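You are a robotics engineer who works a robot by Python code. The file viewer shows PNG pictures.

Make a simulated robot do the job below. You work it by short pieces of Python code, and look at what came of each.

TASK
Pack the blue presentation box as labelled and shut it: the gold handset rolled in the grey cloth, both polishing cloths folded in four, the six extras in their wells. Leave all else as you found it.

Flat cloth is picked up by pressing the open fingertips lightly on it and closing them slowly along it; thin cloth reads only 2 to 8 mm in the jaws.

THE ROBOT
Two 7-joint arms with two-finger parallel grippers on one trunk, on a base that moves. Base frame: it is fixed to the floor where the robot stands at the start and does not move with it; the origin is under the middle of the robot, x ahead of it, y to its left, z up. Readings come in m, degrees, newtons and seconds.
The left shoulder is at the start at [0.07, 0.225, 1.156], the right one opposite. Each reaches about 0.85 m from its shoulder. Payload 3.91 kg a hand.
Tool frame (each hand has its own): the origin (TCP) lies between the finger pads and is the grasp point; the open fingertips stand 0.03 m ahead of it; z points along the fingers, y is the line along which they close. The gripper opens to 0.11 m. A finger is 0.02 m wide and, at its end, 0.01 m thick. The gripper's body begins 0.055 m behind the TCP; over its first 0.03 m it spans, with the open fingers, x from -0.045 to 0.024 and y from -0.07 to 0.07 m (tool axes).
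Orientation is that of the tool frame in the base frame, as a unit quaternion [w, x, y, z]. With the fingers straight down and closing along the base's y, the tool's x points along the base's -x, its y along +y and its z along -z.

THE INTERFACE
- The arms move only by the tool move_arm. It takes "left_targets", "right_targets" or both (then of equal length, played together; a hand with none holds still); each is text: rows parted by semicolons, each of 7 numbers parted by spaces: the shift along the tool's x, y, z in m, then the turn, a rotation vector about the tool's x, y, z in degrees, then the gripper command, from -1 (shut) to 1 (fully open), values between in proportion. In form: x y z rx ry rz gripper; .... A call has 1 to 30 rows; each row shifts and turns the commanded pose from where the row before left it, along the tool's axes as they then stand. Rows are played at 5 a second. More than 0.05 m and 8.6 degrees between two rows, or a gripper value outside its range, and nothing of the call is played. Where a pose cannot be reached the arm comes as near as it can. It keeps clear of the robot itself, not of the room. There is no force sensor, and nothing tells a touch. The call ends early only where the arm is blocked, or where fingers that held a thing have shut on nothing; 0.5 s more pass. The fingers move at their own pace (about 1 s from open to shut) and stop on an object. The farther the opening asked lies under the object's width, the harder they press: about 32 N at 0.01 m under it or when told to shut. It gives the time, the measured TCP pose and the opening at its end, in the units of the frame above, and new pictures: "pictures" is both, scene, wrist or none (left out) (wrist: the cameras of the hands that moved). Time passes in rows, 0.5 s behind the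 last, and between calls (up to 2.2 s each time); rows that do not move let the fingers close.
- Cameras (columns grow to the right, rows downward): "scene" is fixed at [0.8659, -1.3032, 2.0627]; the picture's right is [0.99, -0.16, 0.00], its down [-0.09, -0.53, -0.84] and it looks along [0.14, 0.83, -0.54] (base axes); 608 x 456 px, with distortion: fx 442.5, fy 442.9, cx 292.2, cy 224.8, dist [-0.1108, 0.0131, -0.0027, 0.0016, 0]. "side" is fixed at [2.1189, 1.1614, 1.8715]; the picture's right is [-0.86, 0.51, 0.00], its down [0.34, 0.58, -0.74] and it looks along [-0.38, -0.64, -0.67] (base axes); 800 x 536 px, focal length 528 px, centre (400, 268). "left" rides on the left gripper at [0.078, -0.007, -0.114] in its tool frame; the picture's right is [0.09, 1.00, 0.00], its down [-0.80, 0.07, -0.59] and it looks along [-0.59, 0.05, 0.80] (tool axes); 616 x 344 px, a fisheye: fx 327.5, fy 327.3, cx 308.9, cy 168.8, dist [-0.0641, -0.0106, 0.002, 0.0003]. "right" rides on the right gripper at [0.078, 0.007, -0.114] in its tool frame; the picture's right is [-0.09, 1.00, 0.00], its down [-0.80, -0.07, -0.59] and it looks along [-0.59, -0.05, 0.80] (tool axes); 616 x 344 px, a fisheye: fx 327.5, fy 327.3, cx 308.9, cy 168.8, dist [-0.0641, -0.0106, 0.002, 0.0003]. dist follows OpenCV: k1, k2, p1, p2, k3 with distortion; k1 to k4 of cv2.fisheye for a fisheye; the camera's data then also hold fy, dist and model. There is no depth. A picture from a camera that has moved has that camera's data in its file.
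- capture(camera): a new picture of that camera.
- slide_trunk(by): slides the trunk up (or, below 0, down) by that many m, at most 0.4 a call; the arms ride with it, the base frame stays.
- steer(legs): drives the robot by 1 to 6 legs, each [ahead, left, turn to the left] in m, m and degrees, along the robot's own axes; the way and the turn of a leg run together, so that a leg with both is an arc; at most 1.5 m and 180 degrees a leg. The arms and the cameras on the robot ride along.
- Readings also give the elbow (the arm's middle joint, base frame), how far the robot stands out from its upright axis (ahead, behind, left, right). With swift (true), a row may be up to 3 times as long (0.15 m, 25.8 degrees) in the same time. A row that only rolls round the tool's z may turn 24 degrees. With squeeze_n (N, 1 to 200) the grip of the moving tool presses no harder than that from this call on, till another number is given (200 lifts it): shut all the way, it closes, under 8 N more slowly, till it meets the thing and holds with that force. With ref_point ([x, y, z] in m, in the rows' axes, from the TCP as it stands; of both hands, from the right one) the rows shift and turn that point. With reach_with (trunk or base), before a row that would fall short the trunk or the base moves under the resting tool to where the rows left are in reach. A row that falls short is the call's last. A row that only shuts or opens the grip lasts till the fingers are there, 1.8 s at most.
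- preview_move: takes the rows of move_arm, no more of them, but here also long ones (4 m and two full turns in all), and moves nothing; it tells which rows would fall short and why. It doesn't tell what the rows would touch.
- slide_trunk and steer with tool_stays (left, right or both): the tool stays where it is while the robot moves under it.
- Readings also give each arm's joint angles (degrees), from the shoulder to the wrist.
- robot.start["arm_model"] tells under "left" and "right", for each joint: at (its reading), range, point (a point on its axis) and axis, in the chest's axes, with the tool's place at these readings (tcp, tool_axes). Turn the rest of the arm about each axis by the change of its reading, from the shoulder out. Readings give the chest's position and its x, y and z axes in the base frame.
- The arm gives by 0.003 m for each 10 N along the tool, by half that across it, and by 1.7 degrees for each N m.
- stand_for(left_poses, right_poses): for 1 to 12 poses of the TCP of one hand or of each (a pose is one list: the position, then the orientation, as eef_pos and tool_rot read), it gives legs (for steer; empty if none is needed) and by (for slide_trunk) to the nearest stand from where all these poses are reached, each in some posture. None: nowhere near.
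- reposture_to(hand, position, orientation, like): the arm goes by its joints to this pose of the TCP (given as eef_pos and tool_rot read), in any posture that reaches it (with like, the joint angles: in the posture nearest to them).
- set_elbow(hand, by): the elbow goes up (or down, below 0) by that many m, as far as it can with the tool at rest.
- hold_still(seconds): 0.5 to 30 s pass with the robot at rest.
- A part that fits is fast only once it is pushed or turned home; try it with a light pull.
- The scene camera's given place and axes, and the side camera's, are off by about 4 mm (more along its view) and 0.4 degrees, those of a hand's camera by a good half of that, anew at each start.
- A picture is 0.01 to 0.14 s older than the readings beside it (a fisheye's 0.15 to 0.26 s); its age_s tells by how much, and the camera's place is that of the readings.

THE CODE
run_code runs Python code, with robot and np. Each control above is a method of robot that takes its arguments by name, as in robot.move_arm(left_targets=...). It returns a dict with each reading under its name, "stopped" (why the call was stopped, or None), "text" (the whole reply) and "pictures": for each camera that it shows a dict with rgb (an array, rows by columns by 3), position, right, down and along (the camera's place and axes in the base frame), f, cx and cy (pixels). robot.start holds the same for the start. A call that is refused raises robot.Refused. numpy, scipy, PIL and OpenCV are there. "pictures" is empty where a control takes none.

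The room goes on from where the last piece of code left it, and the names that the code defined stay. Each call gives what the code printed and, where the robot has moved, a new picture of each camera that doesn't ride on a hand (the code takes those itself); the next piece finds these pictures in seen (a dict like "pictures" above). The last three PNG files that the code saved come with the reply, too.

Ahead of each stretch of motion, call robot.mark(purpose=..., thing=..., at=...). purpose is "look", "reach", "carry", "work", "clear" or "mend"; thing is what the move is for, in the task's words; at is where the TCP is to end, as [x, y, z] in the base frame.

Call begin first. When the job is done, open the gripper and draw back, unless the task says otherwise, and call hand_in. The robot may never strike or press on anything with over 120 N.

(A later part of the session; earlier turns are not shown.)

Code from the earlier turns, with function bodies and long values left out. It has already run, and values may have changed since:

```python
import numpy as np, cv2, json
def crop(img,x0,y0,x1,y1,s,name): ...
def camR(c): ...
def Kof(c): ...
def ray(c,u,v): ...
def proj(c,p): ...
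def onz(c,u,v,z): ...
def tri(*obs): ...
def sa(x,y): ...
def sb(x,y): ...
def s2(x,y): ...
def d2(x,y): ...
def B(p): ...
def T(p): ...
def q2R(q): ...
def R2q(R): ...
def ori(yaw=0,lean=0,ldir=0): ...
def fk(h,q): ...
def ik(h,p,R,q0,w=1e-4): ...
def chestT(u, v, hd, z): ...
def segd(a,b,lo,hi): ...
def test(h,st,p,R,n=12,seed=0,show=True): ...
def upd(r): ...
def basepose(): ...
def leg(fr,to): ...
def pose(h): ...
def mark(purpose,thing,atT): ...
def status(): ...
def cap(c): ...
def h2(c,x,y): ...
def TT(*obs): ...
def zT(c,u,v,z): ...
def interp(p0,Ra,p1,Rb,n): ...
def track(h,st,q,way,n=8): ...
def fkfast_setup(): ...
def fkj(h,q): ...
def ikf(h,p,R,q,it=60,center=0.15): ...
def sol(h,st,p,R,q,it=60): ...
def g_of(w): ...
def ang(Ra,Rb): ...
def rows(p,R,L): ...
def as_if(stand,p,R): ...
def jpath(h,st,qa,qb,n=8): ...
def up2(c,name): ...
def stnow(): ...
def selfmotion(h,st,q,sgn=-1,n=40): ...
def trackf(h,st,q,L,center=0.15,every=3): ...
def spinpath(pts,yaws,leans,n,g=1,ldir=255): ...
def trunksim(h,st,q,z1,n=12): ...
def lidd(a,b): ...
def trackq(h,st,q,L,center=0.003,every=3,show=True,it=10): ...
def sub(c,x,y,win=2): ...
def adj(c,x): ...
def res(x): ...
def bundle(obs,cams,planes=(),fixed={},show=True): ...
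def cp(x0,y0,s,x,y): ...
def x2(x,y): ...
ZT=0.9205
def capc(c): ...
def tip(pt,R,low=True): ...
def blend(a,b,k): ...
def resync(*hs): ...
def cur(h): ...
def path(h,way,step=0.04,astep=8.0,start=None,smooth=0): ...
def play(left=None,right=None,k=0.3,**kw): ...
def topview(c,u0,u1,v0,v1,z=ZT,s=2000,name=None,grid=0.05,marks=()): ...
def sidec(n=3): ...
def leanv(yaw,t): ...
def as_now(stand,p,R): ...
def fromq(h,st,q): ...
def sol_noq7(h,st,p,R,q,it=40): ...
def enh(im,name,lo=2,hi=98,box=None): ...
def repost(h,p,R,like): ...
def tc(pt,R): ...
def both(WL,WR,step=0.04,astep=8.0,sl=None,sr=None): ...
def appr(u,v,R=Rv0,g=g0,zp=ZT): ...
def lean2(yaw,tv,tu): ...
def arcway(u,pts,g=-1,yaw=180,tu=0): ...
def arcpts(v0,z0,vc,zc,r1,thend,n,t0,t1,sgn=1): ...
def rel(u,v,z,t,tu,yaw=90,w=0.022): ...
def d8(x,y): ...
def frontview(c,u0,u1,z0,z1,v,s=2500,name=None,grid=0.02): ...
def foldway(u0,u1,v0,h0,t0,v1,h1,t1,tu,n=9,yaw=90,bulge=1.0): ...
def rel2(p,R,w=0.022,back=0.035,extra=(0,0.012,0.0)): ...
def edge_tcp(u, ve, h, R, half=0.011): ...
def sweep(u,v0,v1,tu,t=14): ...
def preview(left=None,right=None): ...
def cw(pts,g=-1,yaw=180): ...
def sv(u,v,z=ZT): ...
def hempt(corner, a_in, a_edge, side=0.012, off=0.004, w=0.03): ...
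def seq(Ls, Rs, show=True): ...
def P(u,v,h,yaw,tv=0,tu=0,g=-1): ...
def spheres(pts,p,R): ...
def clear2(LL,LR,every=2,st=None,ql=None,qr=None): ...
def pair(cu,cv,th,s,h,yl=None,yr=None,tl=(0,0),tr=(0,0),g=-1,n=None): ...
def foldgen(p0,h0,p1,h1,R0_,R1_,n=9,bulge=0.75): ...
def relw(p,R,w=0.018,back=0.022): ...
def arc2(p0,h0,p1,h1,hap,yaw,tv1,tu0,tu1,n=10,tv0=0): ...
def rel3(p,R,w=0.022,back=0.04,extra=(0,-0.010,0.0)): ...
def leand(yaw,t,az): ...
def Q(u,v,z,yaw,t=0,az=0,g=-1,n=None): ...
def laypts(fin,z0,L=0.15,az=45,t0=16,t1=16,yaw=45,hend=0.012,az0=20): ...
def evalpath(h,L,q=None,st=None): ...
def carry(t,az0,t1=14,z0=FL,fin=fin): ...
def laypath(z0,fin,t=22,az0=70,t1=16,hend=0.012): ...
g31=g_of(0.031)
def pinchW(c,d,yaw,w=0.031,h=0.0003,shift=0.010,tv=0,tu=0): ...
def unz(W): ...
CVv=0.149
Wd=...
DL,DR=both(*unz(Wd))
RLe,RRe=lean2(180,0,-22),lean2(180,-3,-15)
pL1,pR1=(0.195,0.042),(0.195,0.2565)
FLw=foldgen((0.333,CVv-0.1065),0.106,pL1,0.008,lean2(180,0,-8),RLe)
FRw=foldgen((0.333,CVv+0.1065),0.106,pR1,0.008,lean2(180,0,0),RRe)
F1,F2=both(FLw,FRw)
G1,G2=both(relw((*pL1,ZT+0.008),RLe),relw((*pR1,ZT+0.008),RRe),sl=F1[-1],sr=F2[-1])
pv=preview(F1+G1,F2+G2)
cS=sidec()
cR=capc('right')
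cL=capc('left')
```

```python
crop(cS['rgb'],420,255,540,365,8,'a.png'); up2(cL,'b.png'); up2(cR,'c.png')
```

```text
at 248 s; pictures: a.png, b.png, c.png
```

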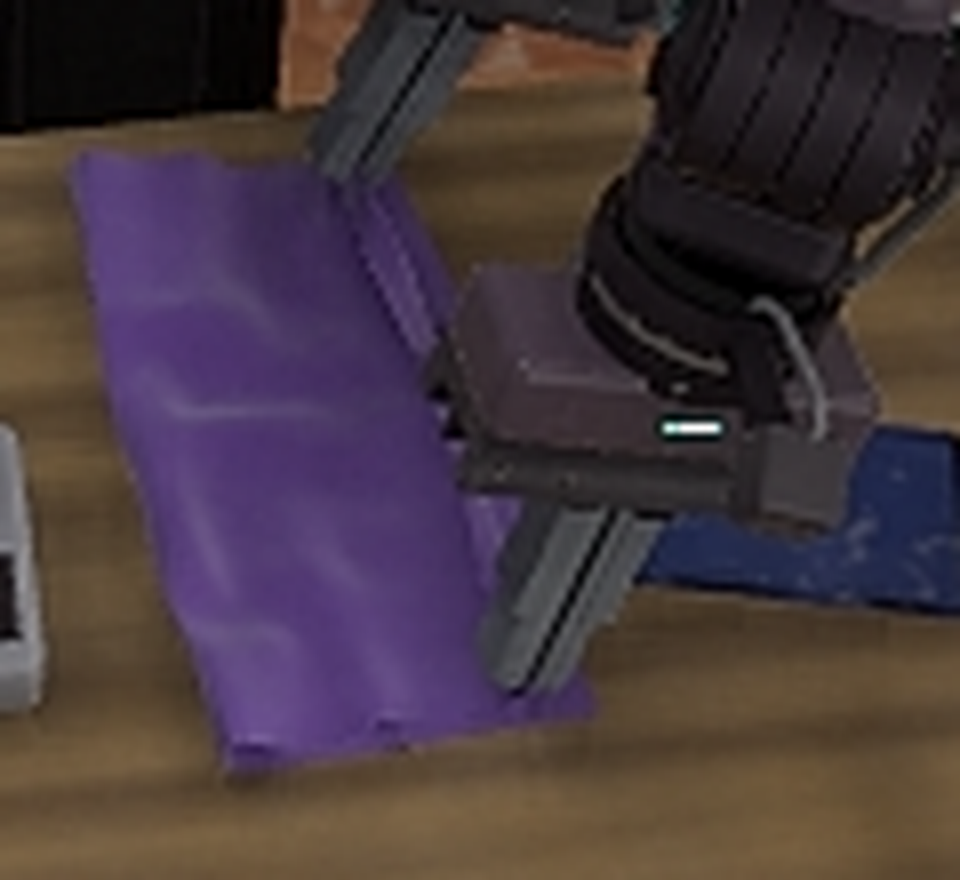

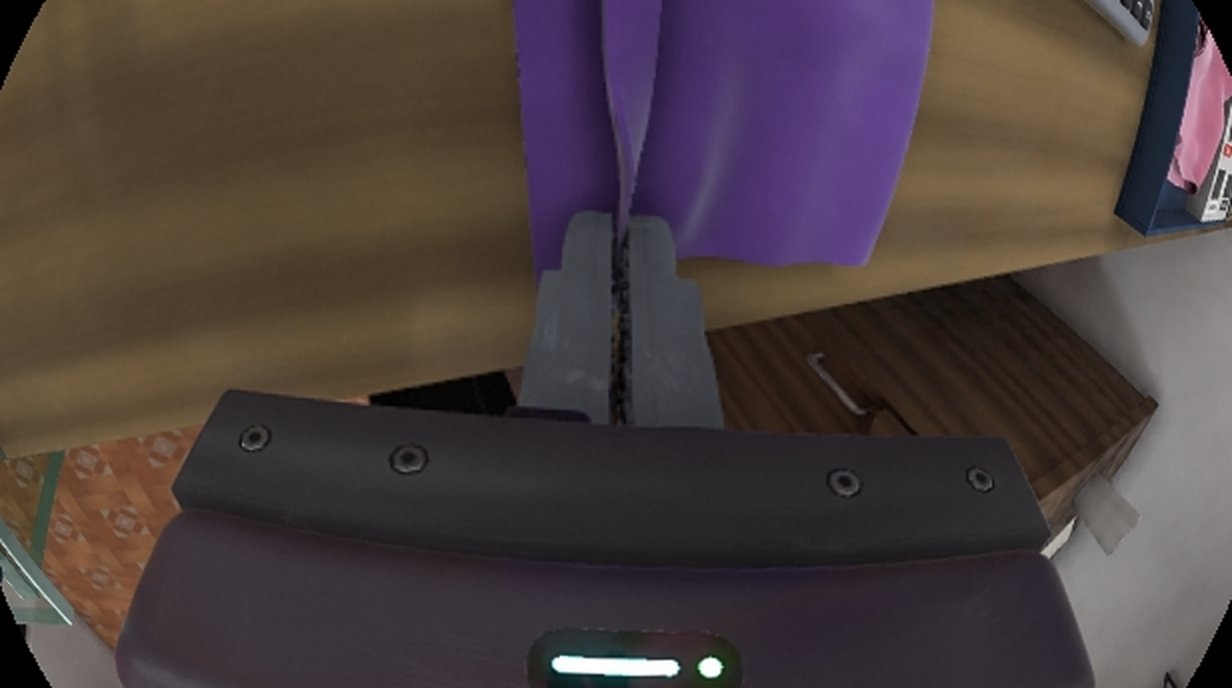

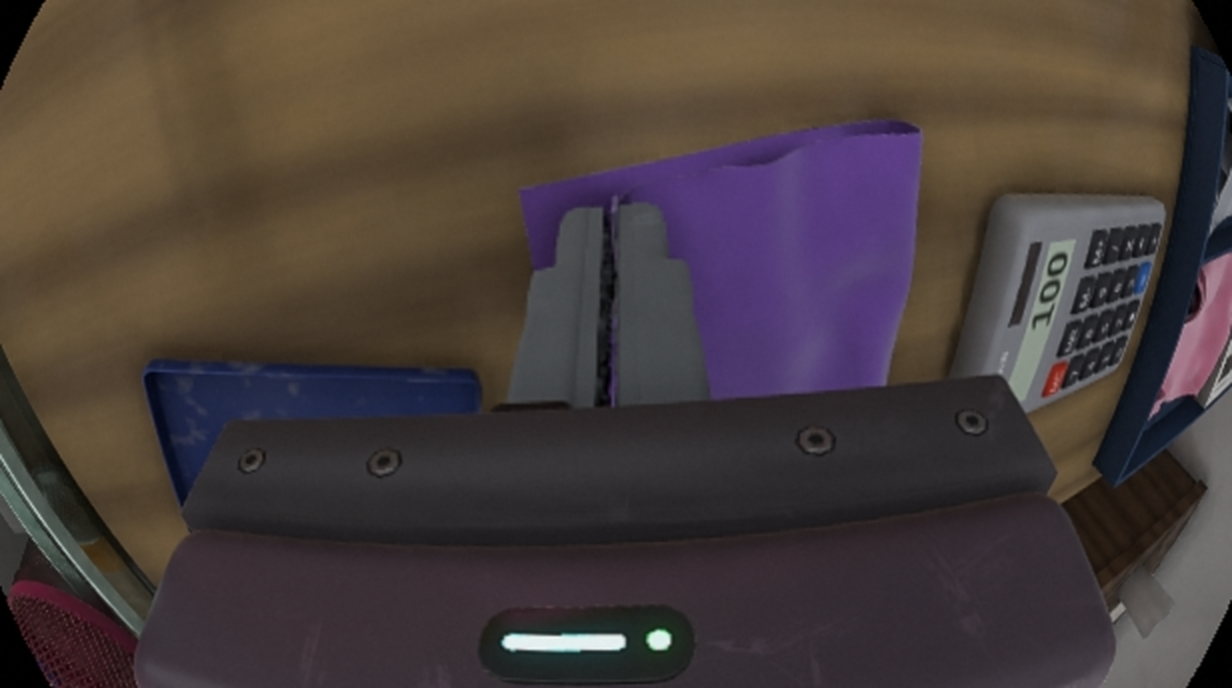

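```python
w_=0.016; gw=g_of(w_)
def relsweep(v,tv,tu,tu2):
    R=lean2(180,tv,tu); up=R[:,1]*np.sign(R[2,1]); q=np.array([0.195,v,ZT+0.008])+up*w_*0.3
    R2=lean2(180,tv,(tu+tu2)/2); R3=lean2(180,tv,tu2)
    return [(tc(q,R),R,gw,2),(tc((0.184,v,ZT+0.0115),R2),R2,gw,2),(tc((0.168,v,ZT+0.0125),R3),R3,gw,2),(tc((0.164,v,ZT+0.045),R3),R3,gw,2)]
G1,G2=both(relsweep(0.042,0,-22,-12),relsweep(0.2565,-3,-15,-8))
clear2(G1,G2,every=0); print(evalpath('right',G2)[:3])
pv=preview(G1,G2)
if 'every row' in pv['text']:
    mark('clear','purple polishing cloth',(0.16,CVv,ZT+0.075))
    r=play(G1,G2,k=0.3)
    cS=sidec(); cR=capc('right'); cL=capc('left')
    topview(cS,0.0,0.5,-0.03,0.37,s=2000,name='a.png')
    topview(cR,0.1,0.34,0.14,0.32,s=3500,name='b.png',grid=0.02); topview(cL,0.1,0.34,-0.03,0.15,s=3500,name='c.png',grid=0.02)
```

```text
min gap 0.059
(np.float64(3.959769953708977e-16), array([  84.,  -18., -131.,   40.,  -75.,   10.,  -30.]), array([  87.,  -12., -117.,   45.,  -71.,   17.,  -28.]))
every row is in reach
left at [0.1579 0.0414 0.9948] err [ 0.0002 -0.0006 -0.    ] 0.4deg w 0.016 q [  98   24 -122  120  -48   -8    0] elb [-0.15  0.05  1.4 ]
right at [0.1599 0.2542 0.9951] err [ 0.0001 -0.0007 -0.0001] 0.2deg w 0.016 q [  92  -12 -124   52  -69   16  -23] elb [0.33 0.06 1.37]
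at 251 s; pictures: scene, side, a.png, b.png, c.png
```

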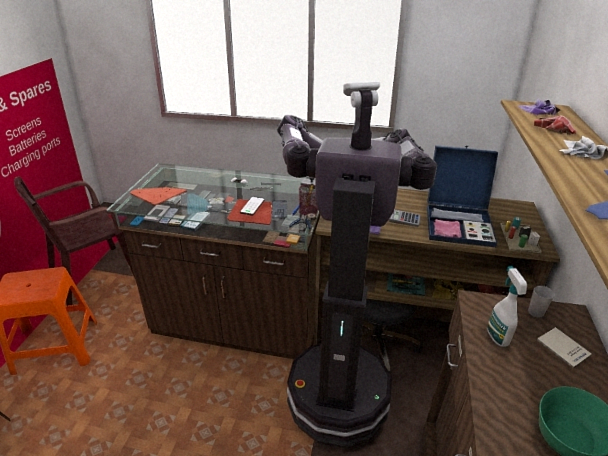

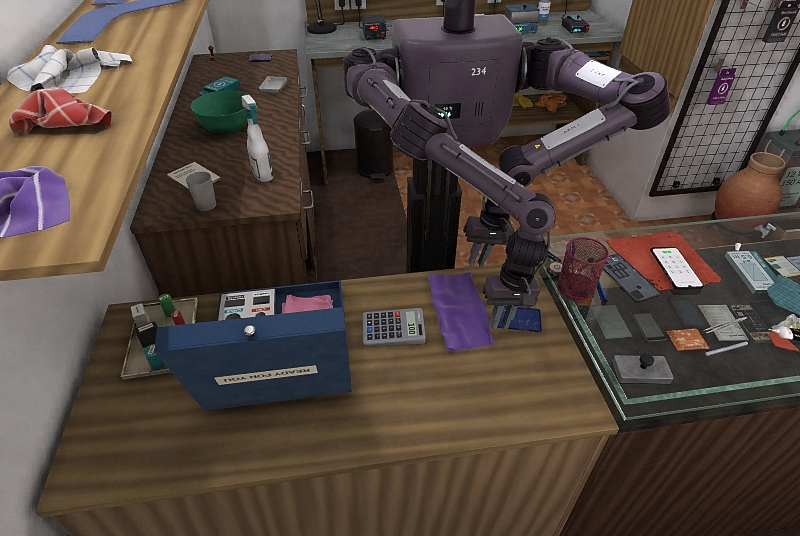

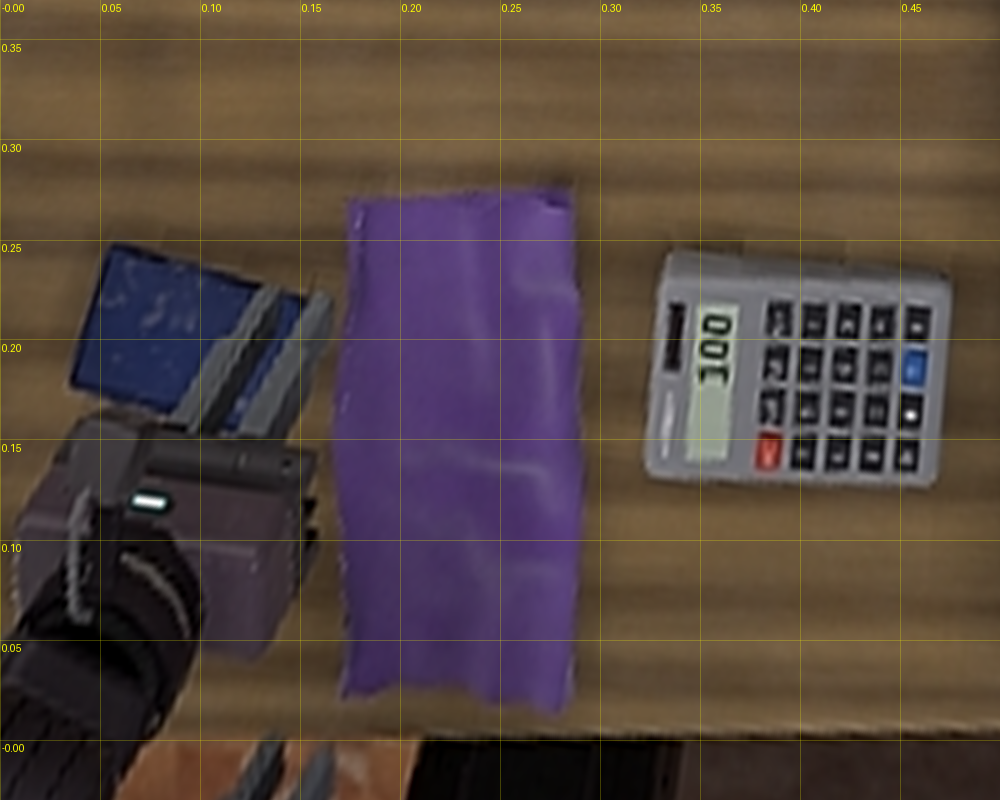

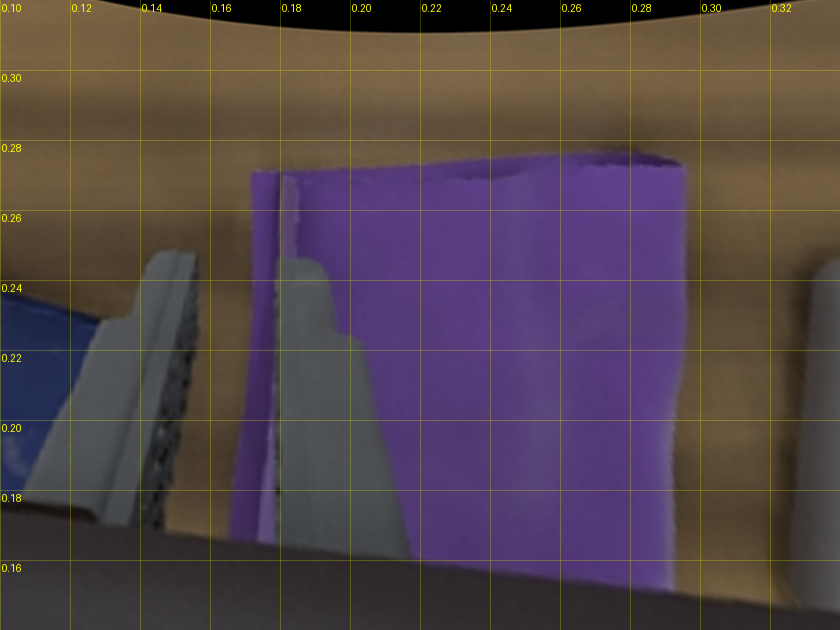

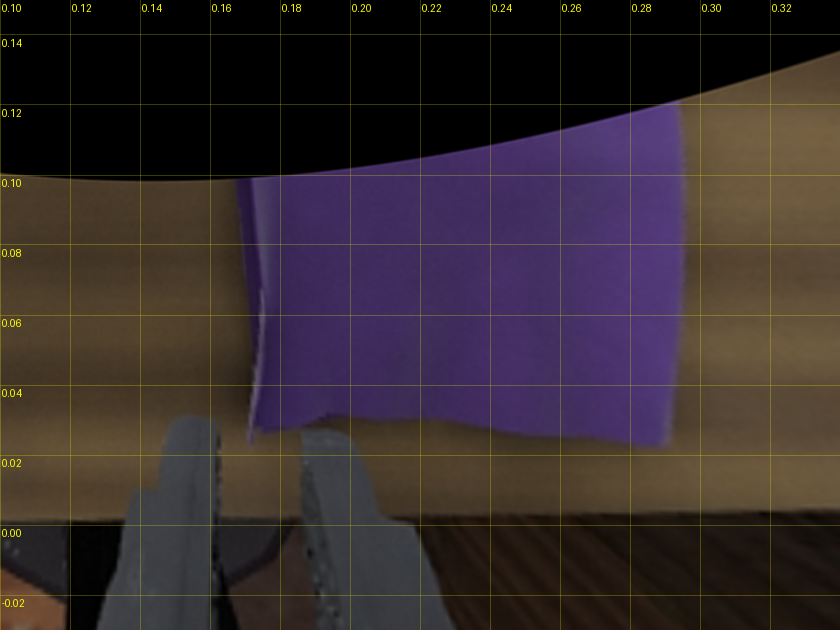

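```python
g42=g_of(0.042)
WR=[P(0.20,0.258,0.06,160,-2,-2,g31),P(0.275,0.26,0.06,110,0,8,g31),P(0.279,0.262,0.05,92,0,11,g31)]
WL=[P(0.165,0.07,0.065,200,0,-10,g42),P(0.175,0.17,0.07,250,0,-9,g42),P(0.196,0.255,0.05,272,0,-8,g42)]
LL,LR=both(WL,WR); print(len(LL))
clear2(LL,LR,every=2); print(evalpath('left',LL)[:3]); print(evalpath('right',LR)[:3])
pv=preview(LL,LR)
```

```text
13
0 [0.16 0.05 1.  ] [0.17 0.26 1.  ] gap 0.055 (34, 19) e 0.000 0.000 q5 -51 -69 shelf 0.44
2 [0.16 0.07 1.02] [0.2  0.26 1.01] gap 0.061 (34, 15) e 0.000 0.000 q5 -57 -69 shelf 0.39
4 [0.16 0.1  1.02] [0.22 0.26 1.01] gap 0.051 (32, 27) e 0.000 0.000 q5 -60 -70 shelf 0.36
6 [0.17 0.13 1.02] [0.24 0.26 1.01] gap 0.034 (30, 31) e 0.000 0.000 q5 -62 -70 shelf 0.33
8 [0.17 0.16 1.02] [0.27 0.26 1.01] gap 0.025 (30, 26) e 0.000 0.000 q5 -64 -69 shelf 0.31
10 [0.18 0.2  1.01] [0.28 0.26 1.01] gap 0.019 (30, 22) e 0.000 0.000 q5 -65 -68 shelf 0.29
12 [0.19 0.26 1.  ] [0.28 0.26 1.  ] gap 0.019 (14, 30) e 0.000 0.000 q5 -66 -67 shelf 0.29
min gap 0.015
(np.float64(4.241815708566056e-16), array([  86.,    5., -120.,   60.,  -67.,   -6.,    5.]), array([  96.,   24., -106.,  117.,  -52.,    9.,   59.]))
(np.float64(3.290674871864012e-16), array([  83.,   -9., -121.,   53.,  -70.,    6.,  -19.]), array([  91.,   25., -101.,   71.,  -67.,   15.,   45.]))
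every row is in reach
at 251 s; pictures: scene, side
```

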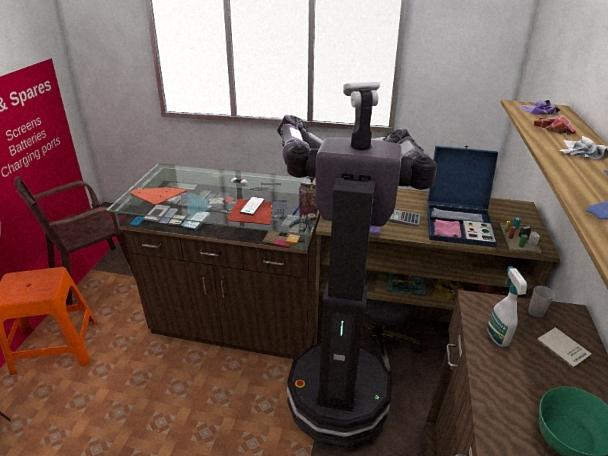

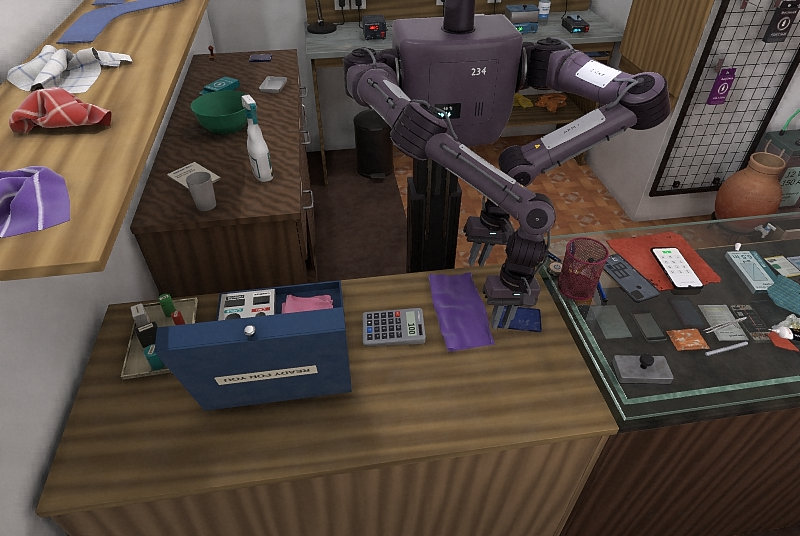

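```python
WR=[P(0.21,0.258,0.06,150,-2,0,g31),P(0.278,0.26,0.06,100,0,12,g31),P(0.279,0.262,0.05,92,0,13,g31)]
WL=[P(0.163,0.065,0.065,205,0,-11,g42),P(0.17,0.16,0.07,255,0,-11,g42),P(0.196,0.255,0.05,272,0,-10,g42)]
LL,LR=both(WL,WR); print(len(LL))
clear2(LL,LR,every=0); print(evalpath('left',LL)[:3]); print(evalpath('right',LR)[:3])
pv=preview(LL,LR)
if 'every row' in pv['text']:
    mark('reach','purple polishing cloth',(0.237,0.26,ZT+0.08))
    r=play(LL,LR,k=0.4)
    cS=sidec(); cR=capc('right'); cL=capc('left')
    crop(cS['rgb'],420,255,540,365,8,'a.png')
    topview(cR,0.16,0.34,0.18,0.32,s=5000,name='b.png',grid=0.02); topview(cL,0.13,0.31,0.18,0.32,s=5000,name='c.png',grid=0.02)
```

```text
14
min gap 0.026
(np.float64(5.003707553108401e-16), array([  85.,    7., -120.,   62.,  -66.,   -7.,    4.]), array([  96.,   27., -104.,  118.,  -51.,    9.,   58.]))
(np.float64(2.833924464077117e-16), array([  83.,   -9., -121.,   52.,  -70.,    7.,  -18.]), array([  91.,   26., -100.,   72.,  -66.,   15.,   44.]))
every row is in reach
left at [0.1913 0.2555 0.9998] err [ 0.0005  0.0005 -0.0002] 0.3deg w 0.0421 q [  89    8 -111   66  -62   12   63] elb [-0.06  0.07  1.35]
right at [0.2861 0.2624 0.9997] err [ 0.0003  0.0004 -0.    ] 0.1deg w 0.0308 q [  83   27 -100   74  -66    6   45] elb [0.53 0.05 1.33]
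at 255 s; pictures: scene, side, a.png, b.png, c.png
```

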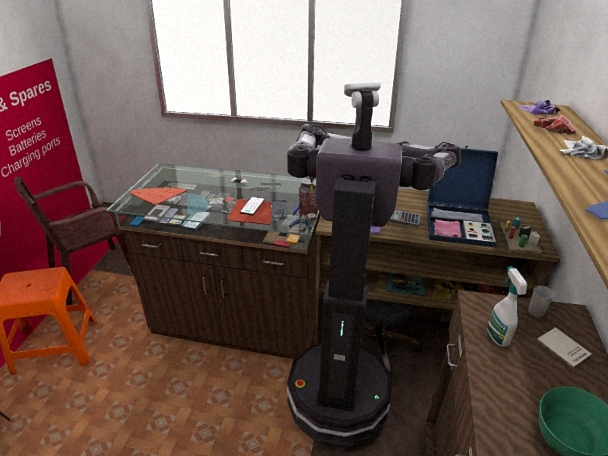

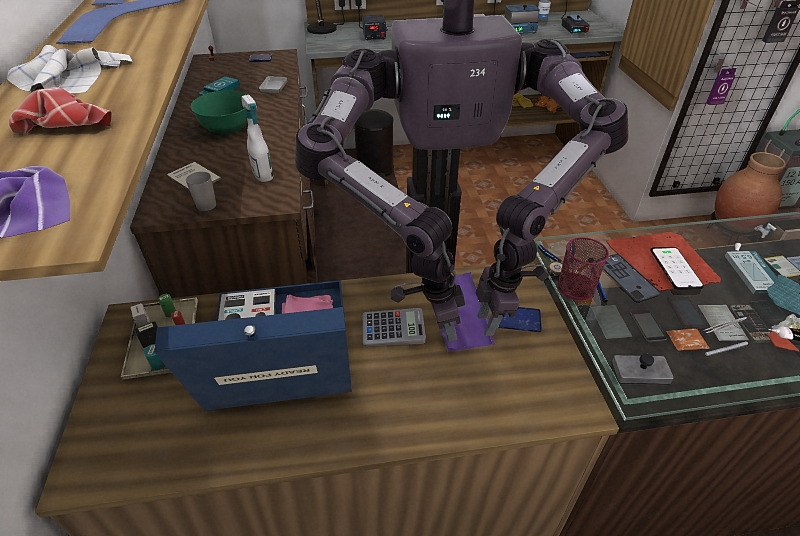

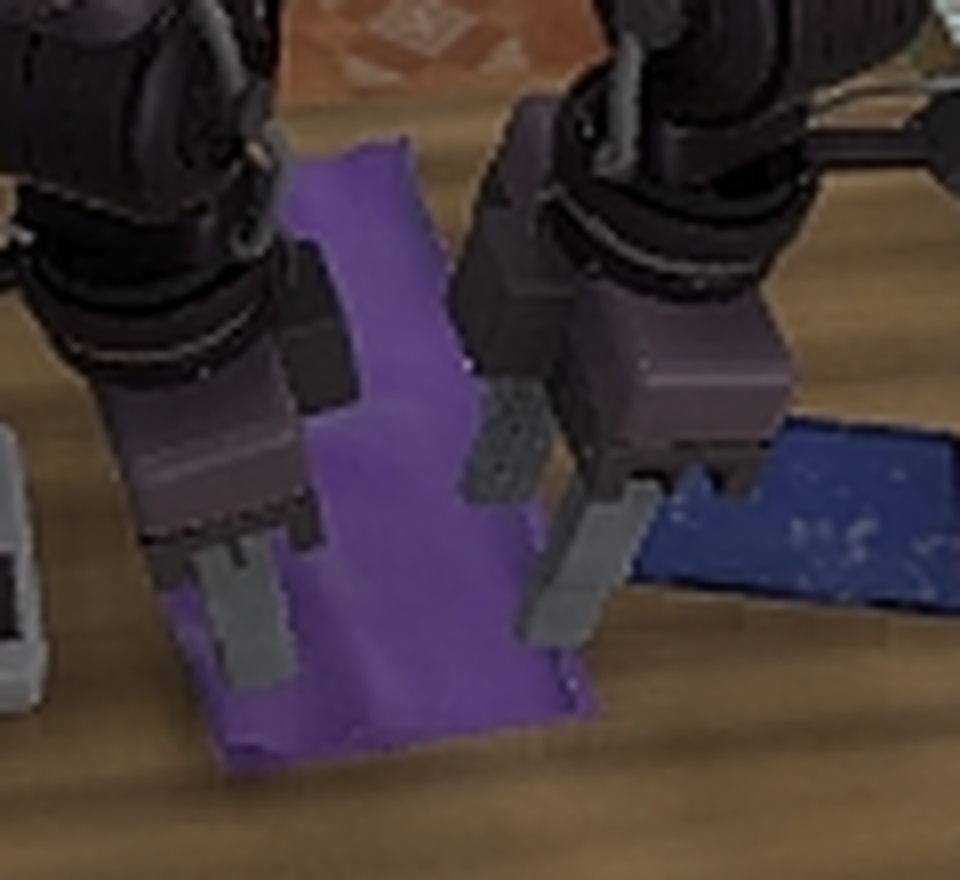

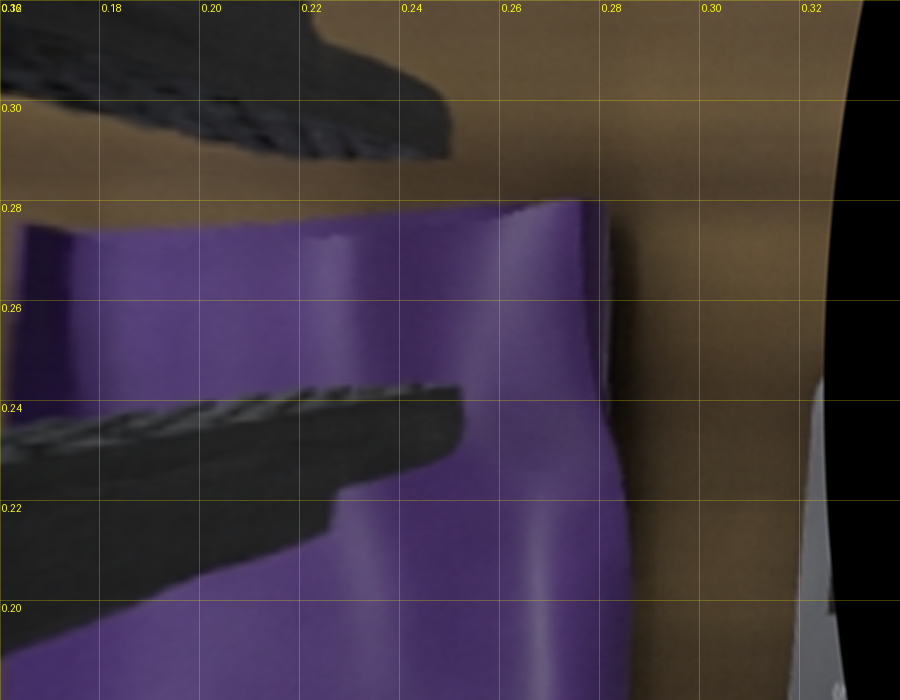

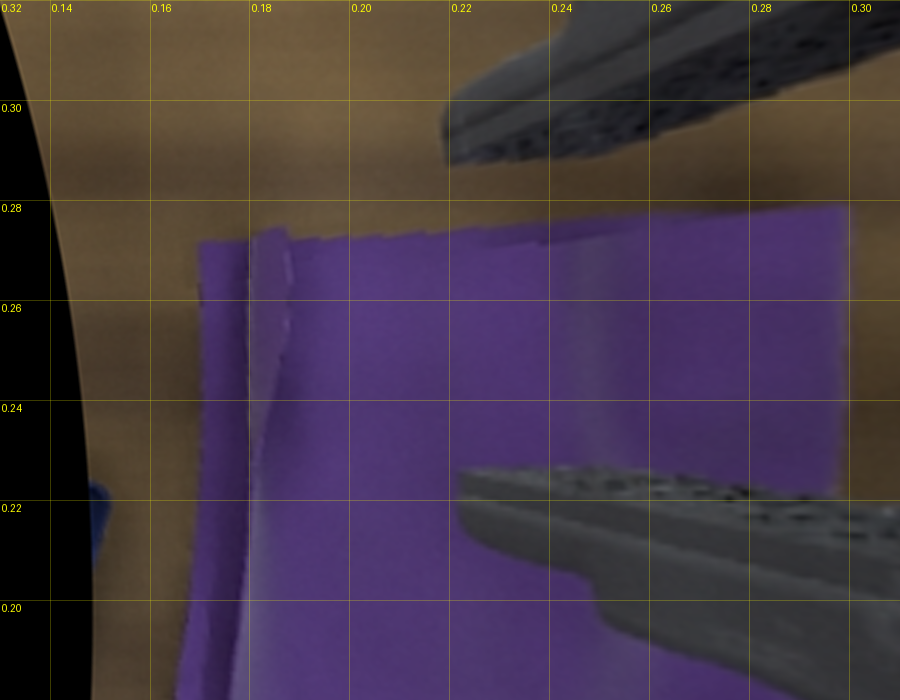

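```python
d2=np.array([np.cos(np.radians(-87)),np.sin(np.radians(-87))])
cl=np.array([0.1955,0.272])+d2*(0.021-0.004); cr=np.array([0.275,0.2765])+d2*(0.0155-0.004)
WL=pinchW(cl,d2,273,w=0.042,h=0.0015,shift=0.014,tu=-10); WR=pinchW(cr,d2,93,w=0.031,h=0.002,shift=0.010,tu=13)
WL[2]=WL[2][:3]+(7,); WR[2]=WR[2][:3]+(7,)
LL,LR=both(WL,WR); print(len(LL),cl,cr)
clear2(LL,LR,every=0)
pv=preview(LL,LR)
if 'every row' in pv['text']:
    mark('reach','purple polishing cloth',(0.237,0.25,ZT+0.03))
    r=play(LL,LR,k=0)
    cS=sidec(); cR=capc('right'); cL=capc('left')
    crop(cS['rgb'],420,255,540,365,8,'a.png'); up2(cL,'b.png'); up2(cR,'c.png')
```

```text
13 [0.1964 0.255 ] [0.2756 0.265 ]
min gap 0.023
every row is in reach
left at [0.1923 0.2403 0.9527] err [0.0004 0.0003 0.0009] 0.1deg w 0.0027 q [  84    8 -112   66  -58    8   63] elb [-0.06  0.07  1.33]
right at [0.2816 0.2553 0.9536] err [-0.0014  0.0012  0.0016] 0.3deg w 0.0031 q [  78   26 -101   71  -62    4   42] elb [0.52 0.05 1.31]
at 258 s; pictures: scene, side, a.png, b.png, c.png
```

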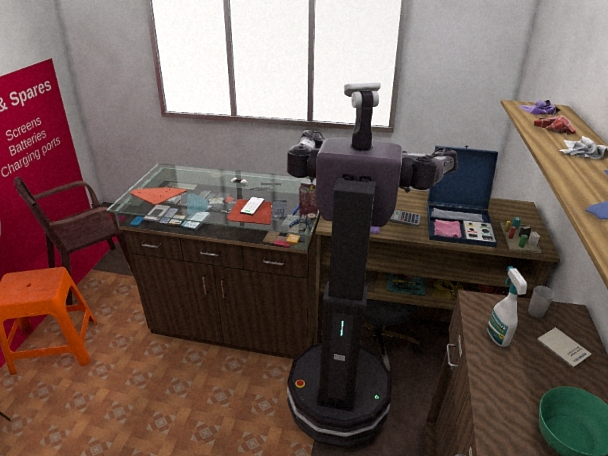

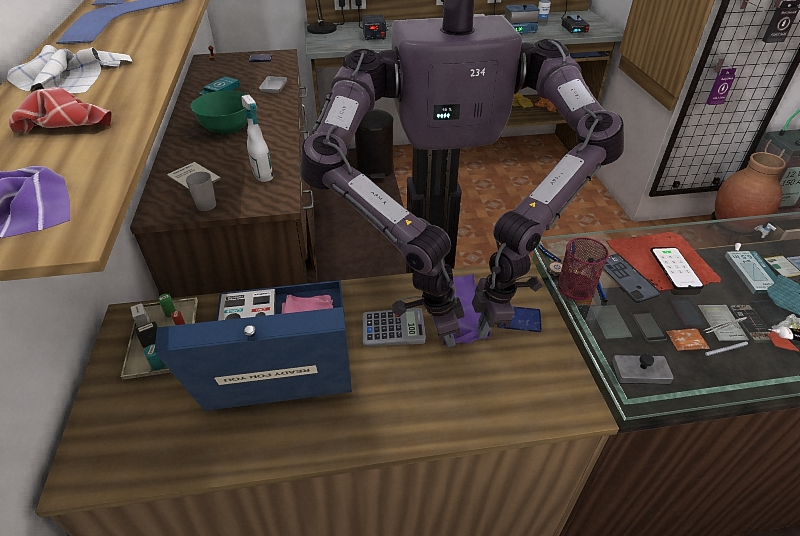

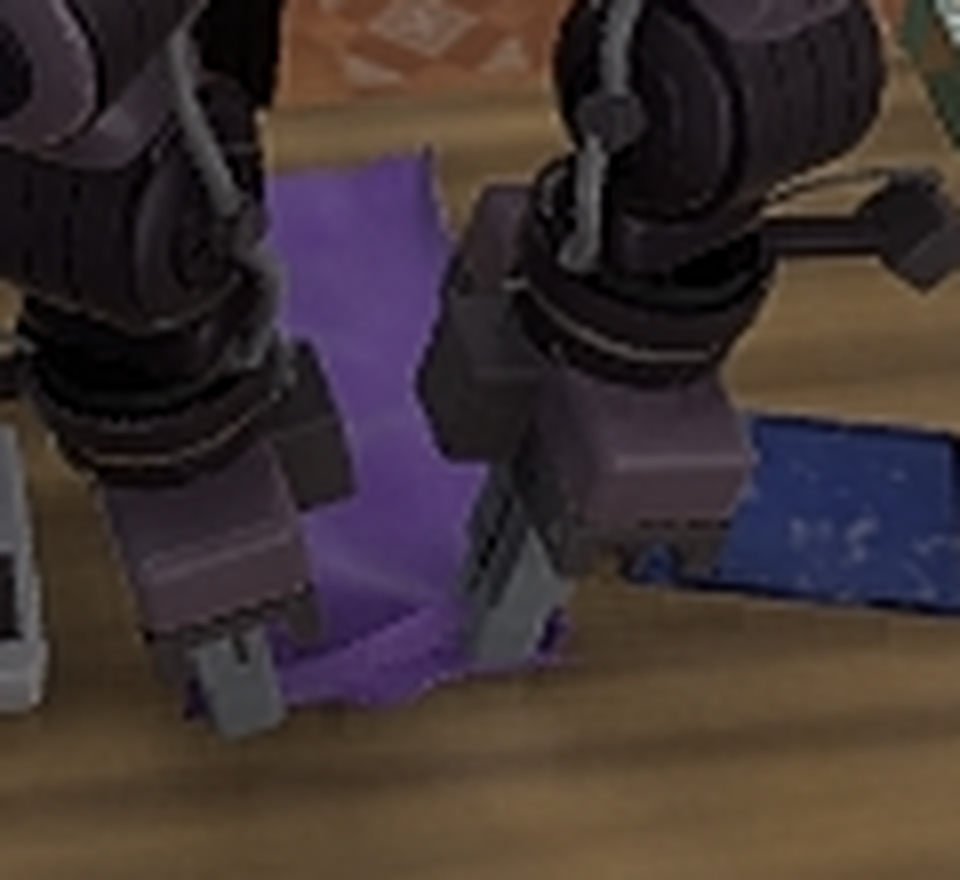

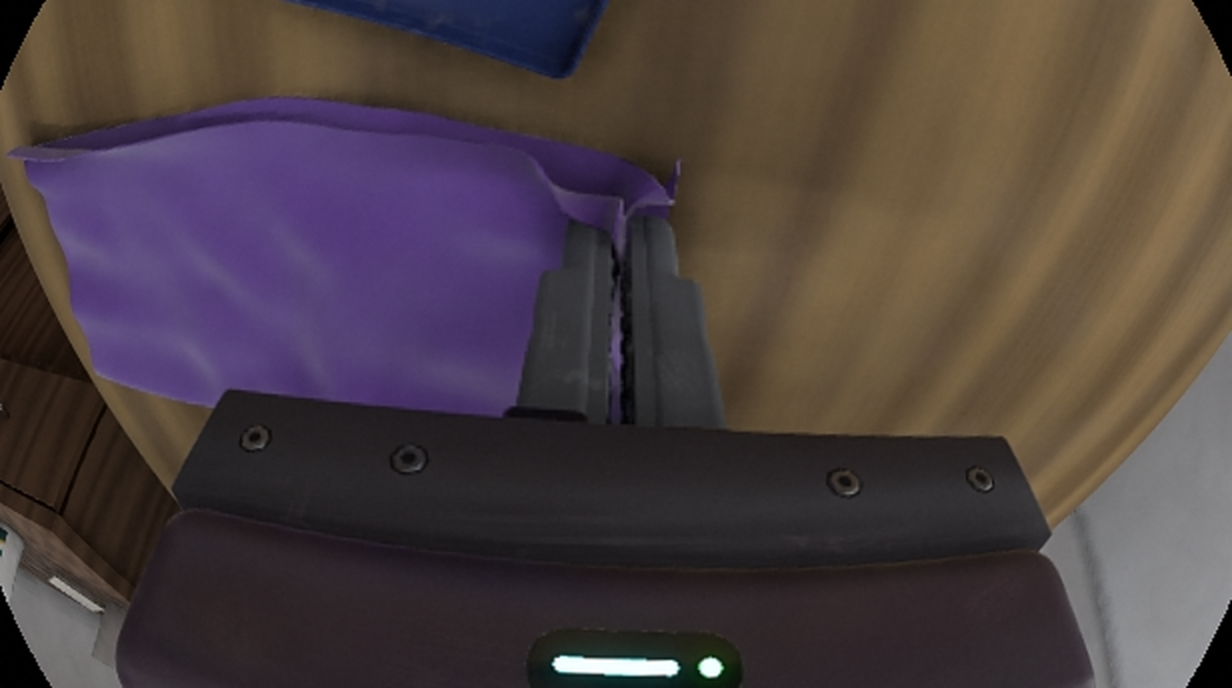

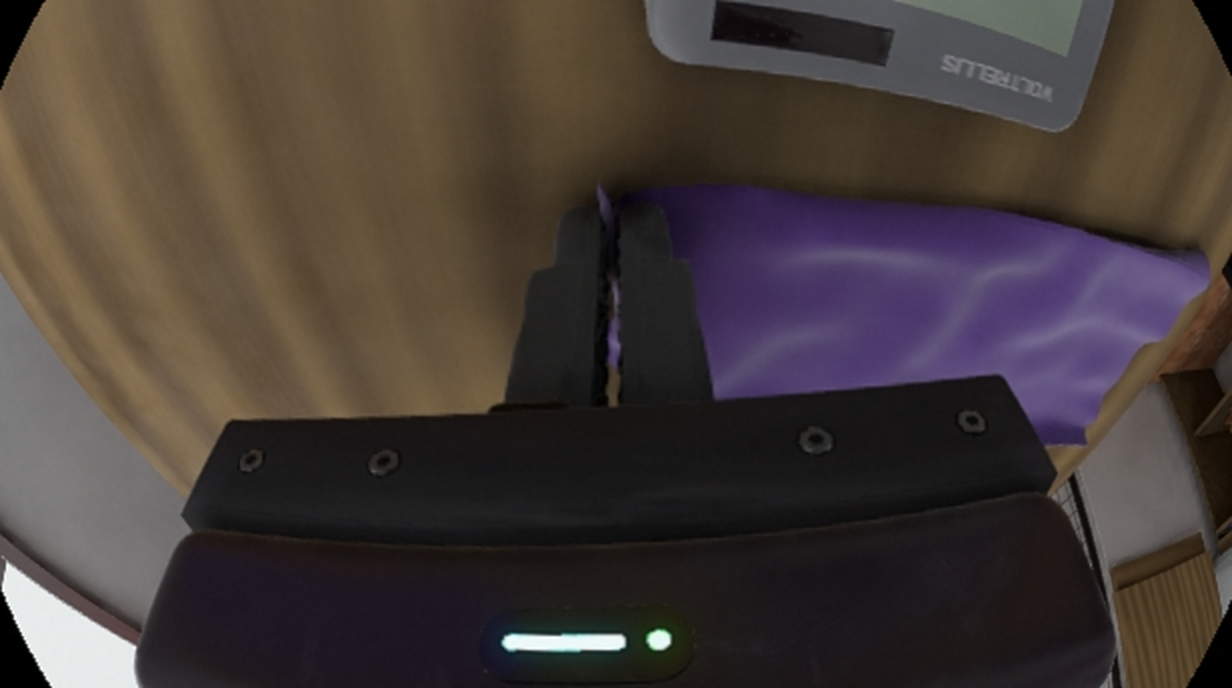

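```python
pl0=np.array([0.197,0.240]); pr0=np.array([0.276,0.254])
WL=[P(pl0[0],pl0[1]-0.001,0.018,273,0,-10)+(1,),P(pl0[0],pl0[1]-0.008,0.042,273,0,-10)+(2,)]
WR=[P(pr0[0],pr0[1]-0.001,0.018,93,0,13)+(1,),P(pr0[0],pr0[1]-0.009,0.042,93,0,13)+(2,)]
LL,LR=both(WL,WR)
mark('work','purple polishing cloth',(0.237,0.24,ZT+0.072))
r=play(LL,LR,k=0.2)
cS=sidec(); cR=capc('right'); cL=capc('left')
crop(cS['rgb'],420,255,540,365,8,'a.png'); up2(cL,'b.png'); up2(cR,'c.png')
```

```text
left at [0.1918 0.2324 0.9916] err [ 0.      0.0004 -0.0004] 0.1deg w 0.0027 q [  88   10 -110   73  -61    8   67] elb [-0.08  0.07  1.35]
right at [0.2821 0.2452 0.9917] err [-0.0006  0.0002 -0.    ] 0.2deg w 0.0031 q [ 82  29 -98  78 -66   4  46] elb [0.54 0.04 1.32]
at 259 s; pictures: scene, side, a.png, b.png, c.png
```

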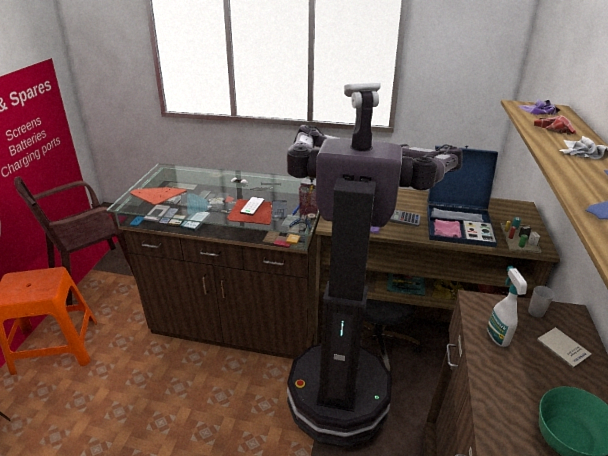

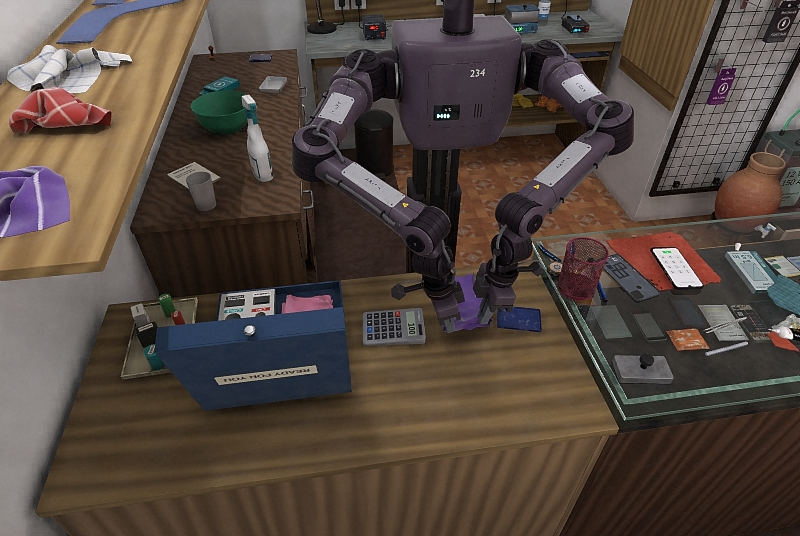

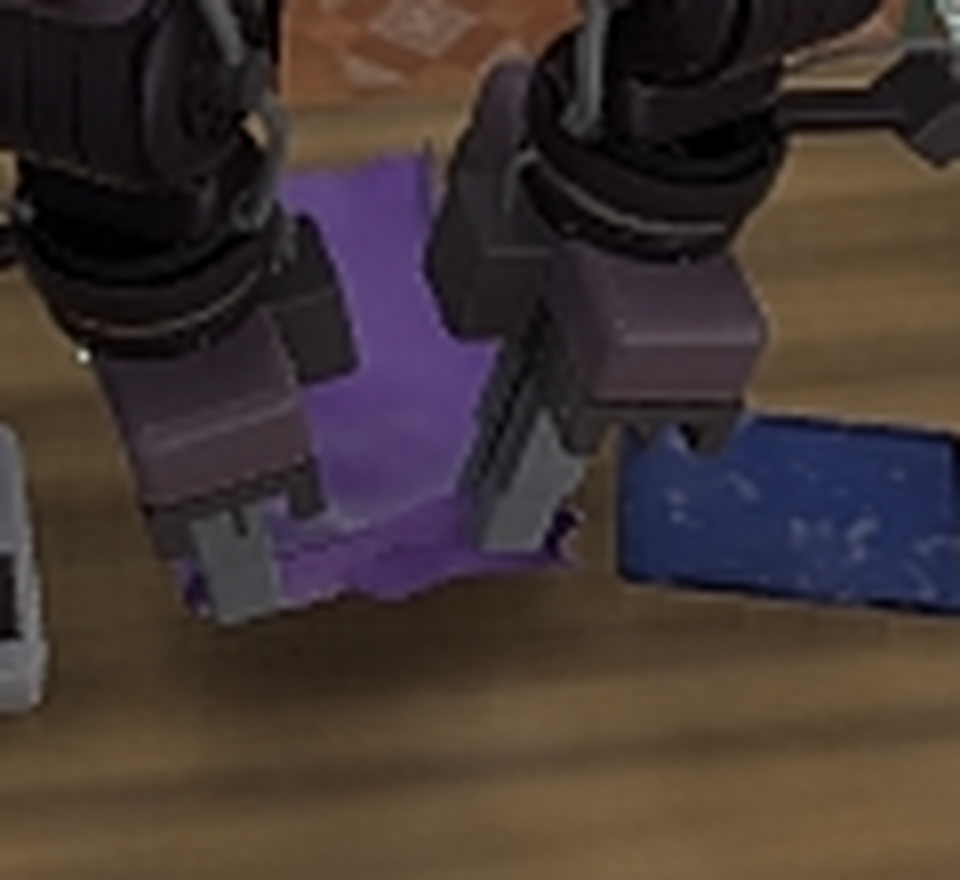

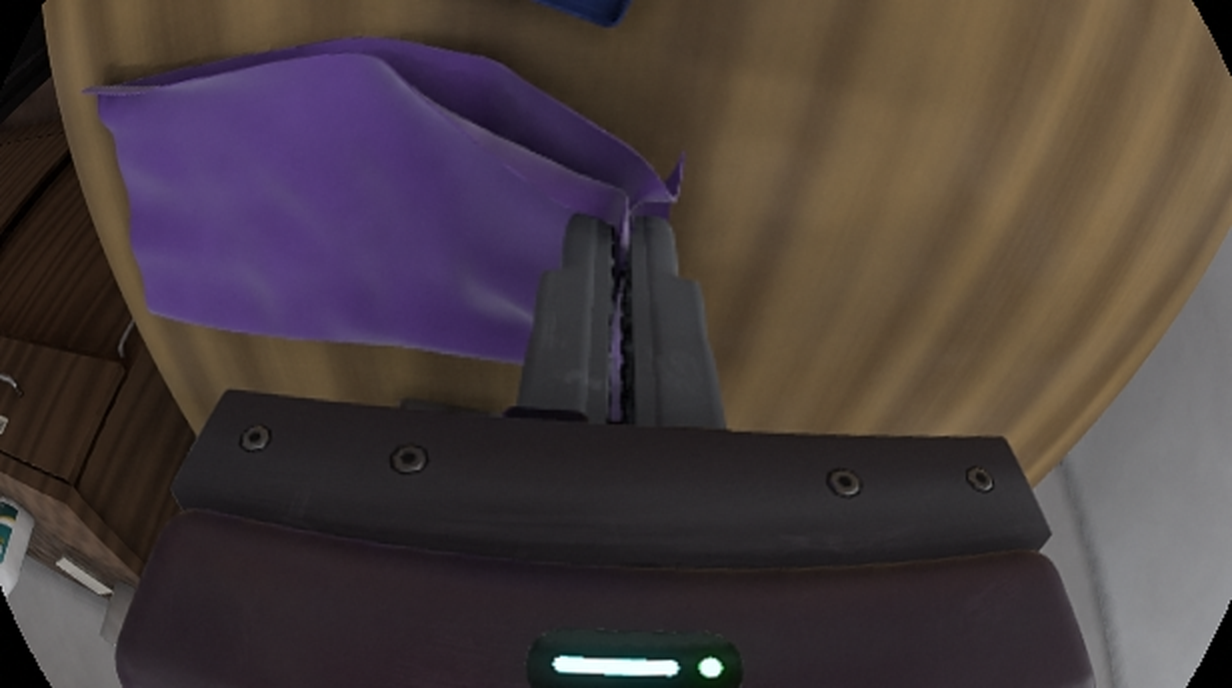

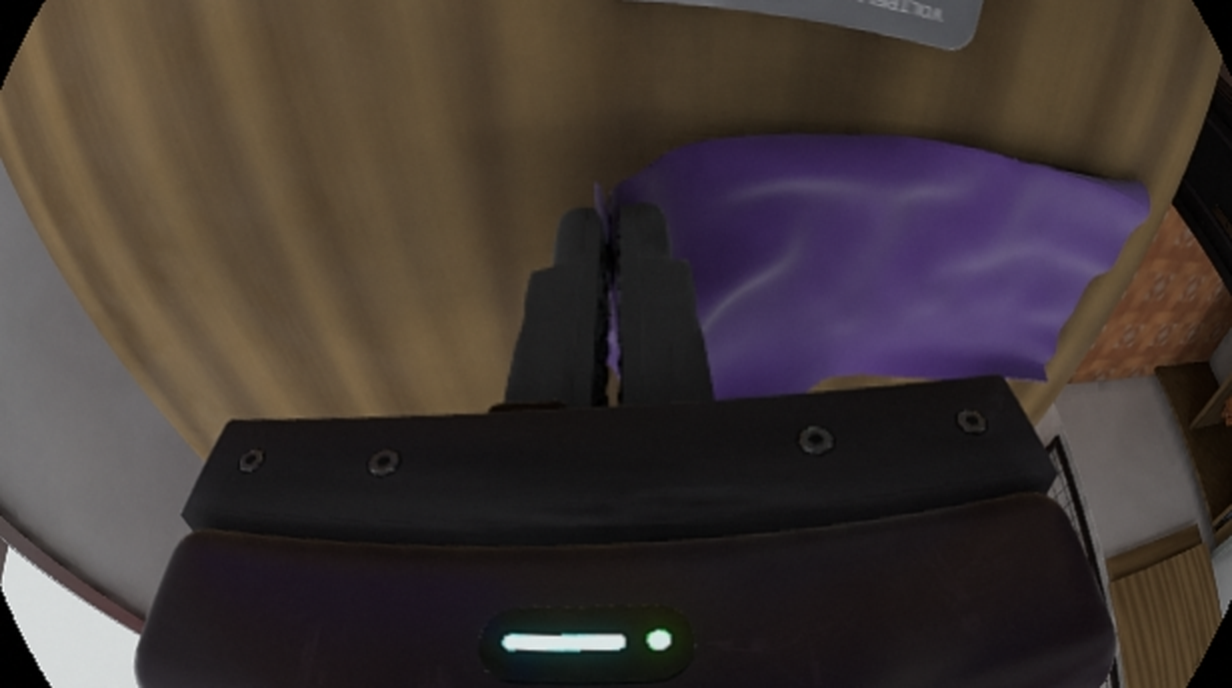

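```python
topview(cS,0.12,0.34,-0.02,0.16,z=ZT+0.002,s=4000,name='a.png',grid=0.02); topview(cL,0.12,0.34,-0.02,0.24,z=ZT+0.002,s=3500,name='b.png',grid=0.02); topview(cR,0.12,0.34,-0.02,0.24,z=ZT+0.002,s=3500,name='c.png',grid=0.02)
```

```text
at 259 s; pictures: a.png, b.png, c.png
```

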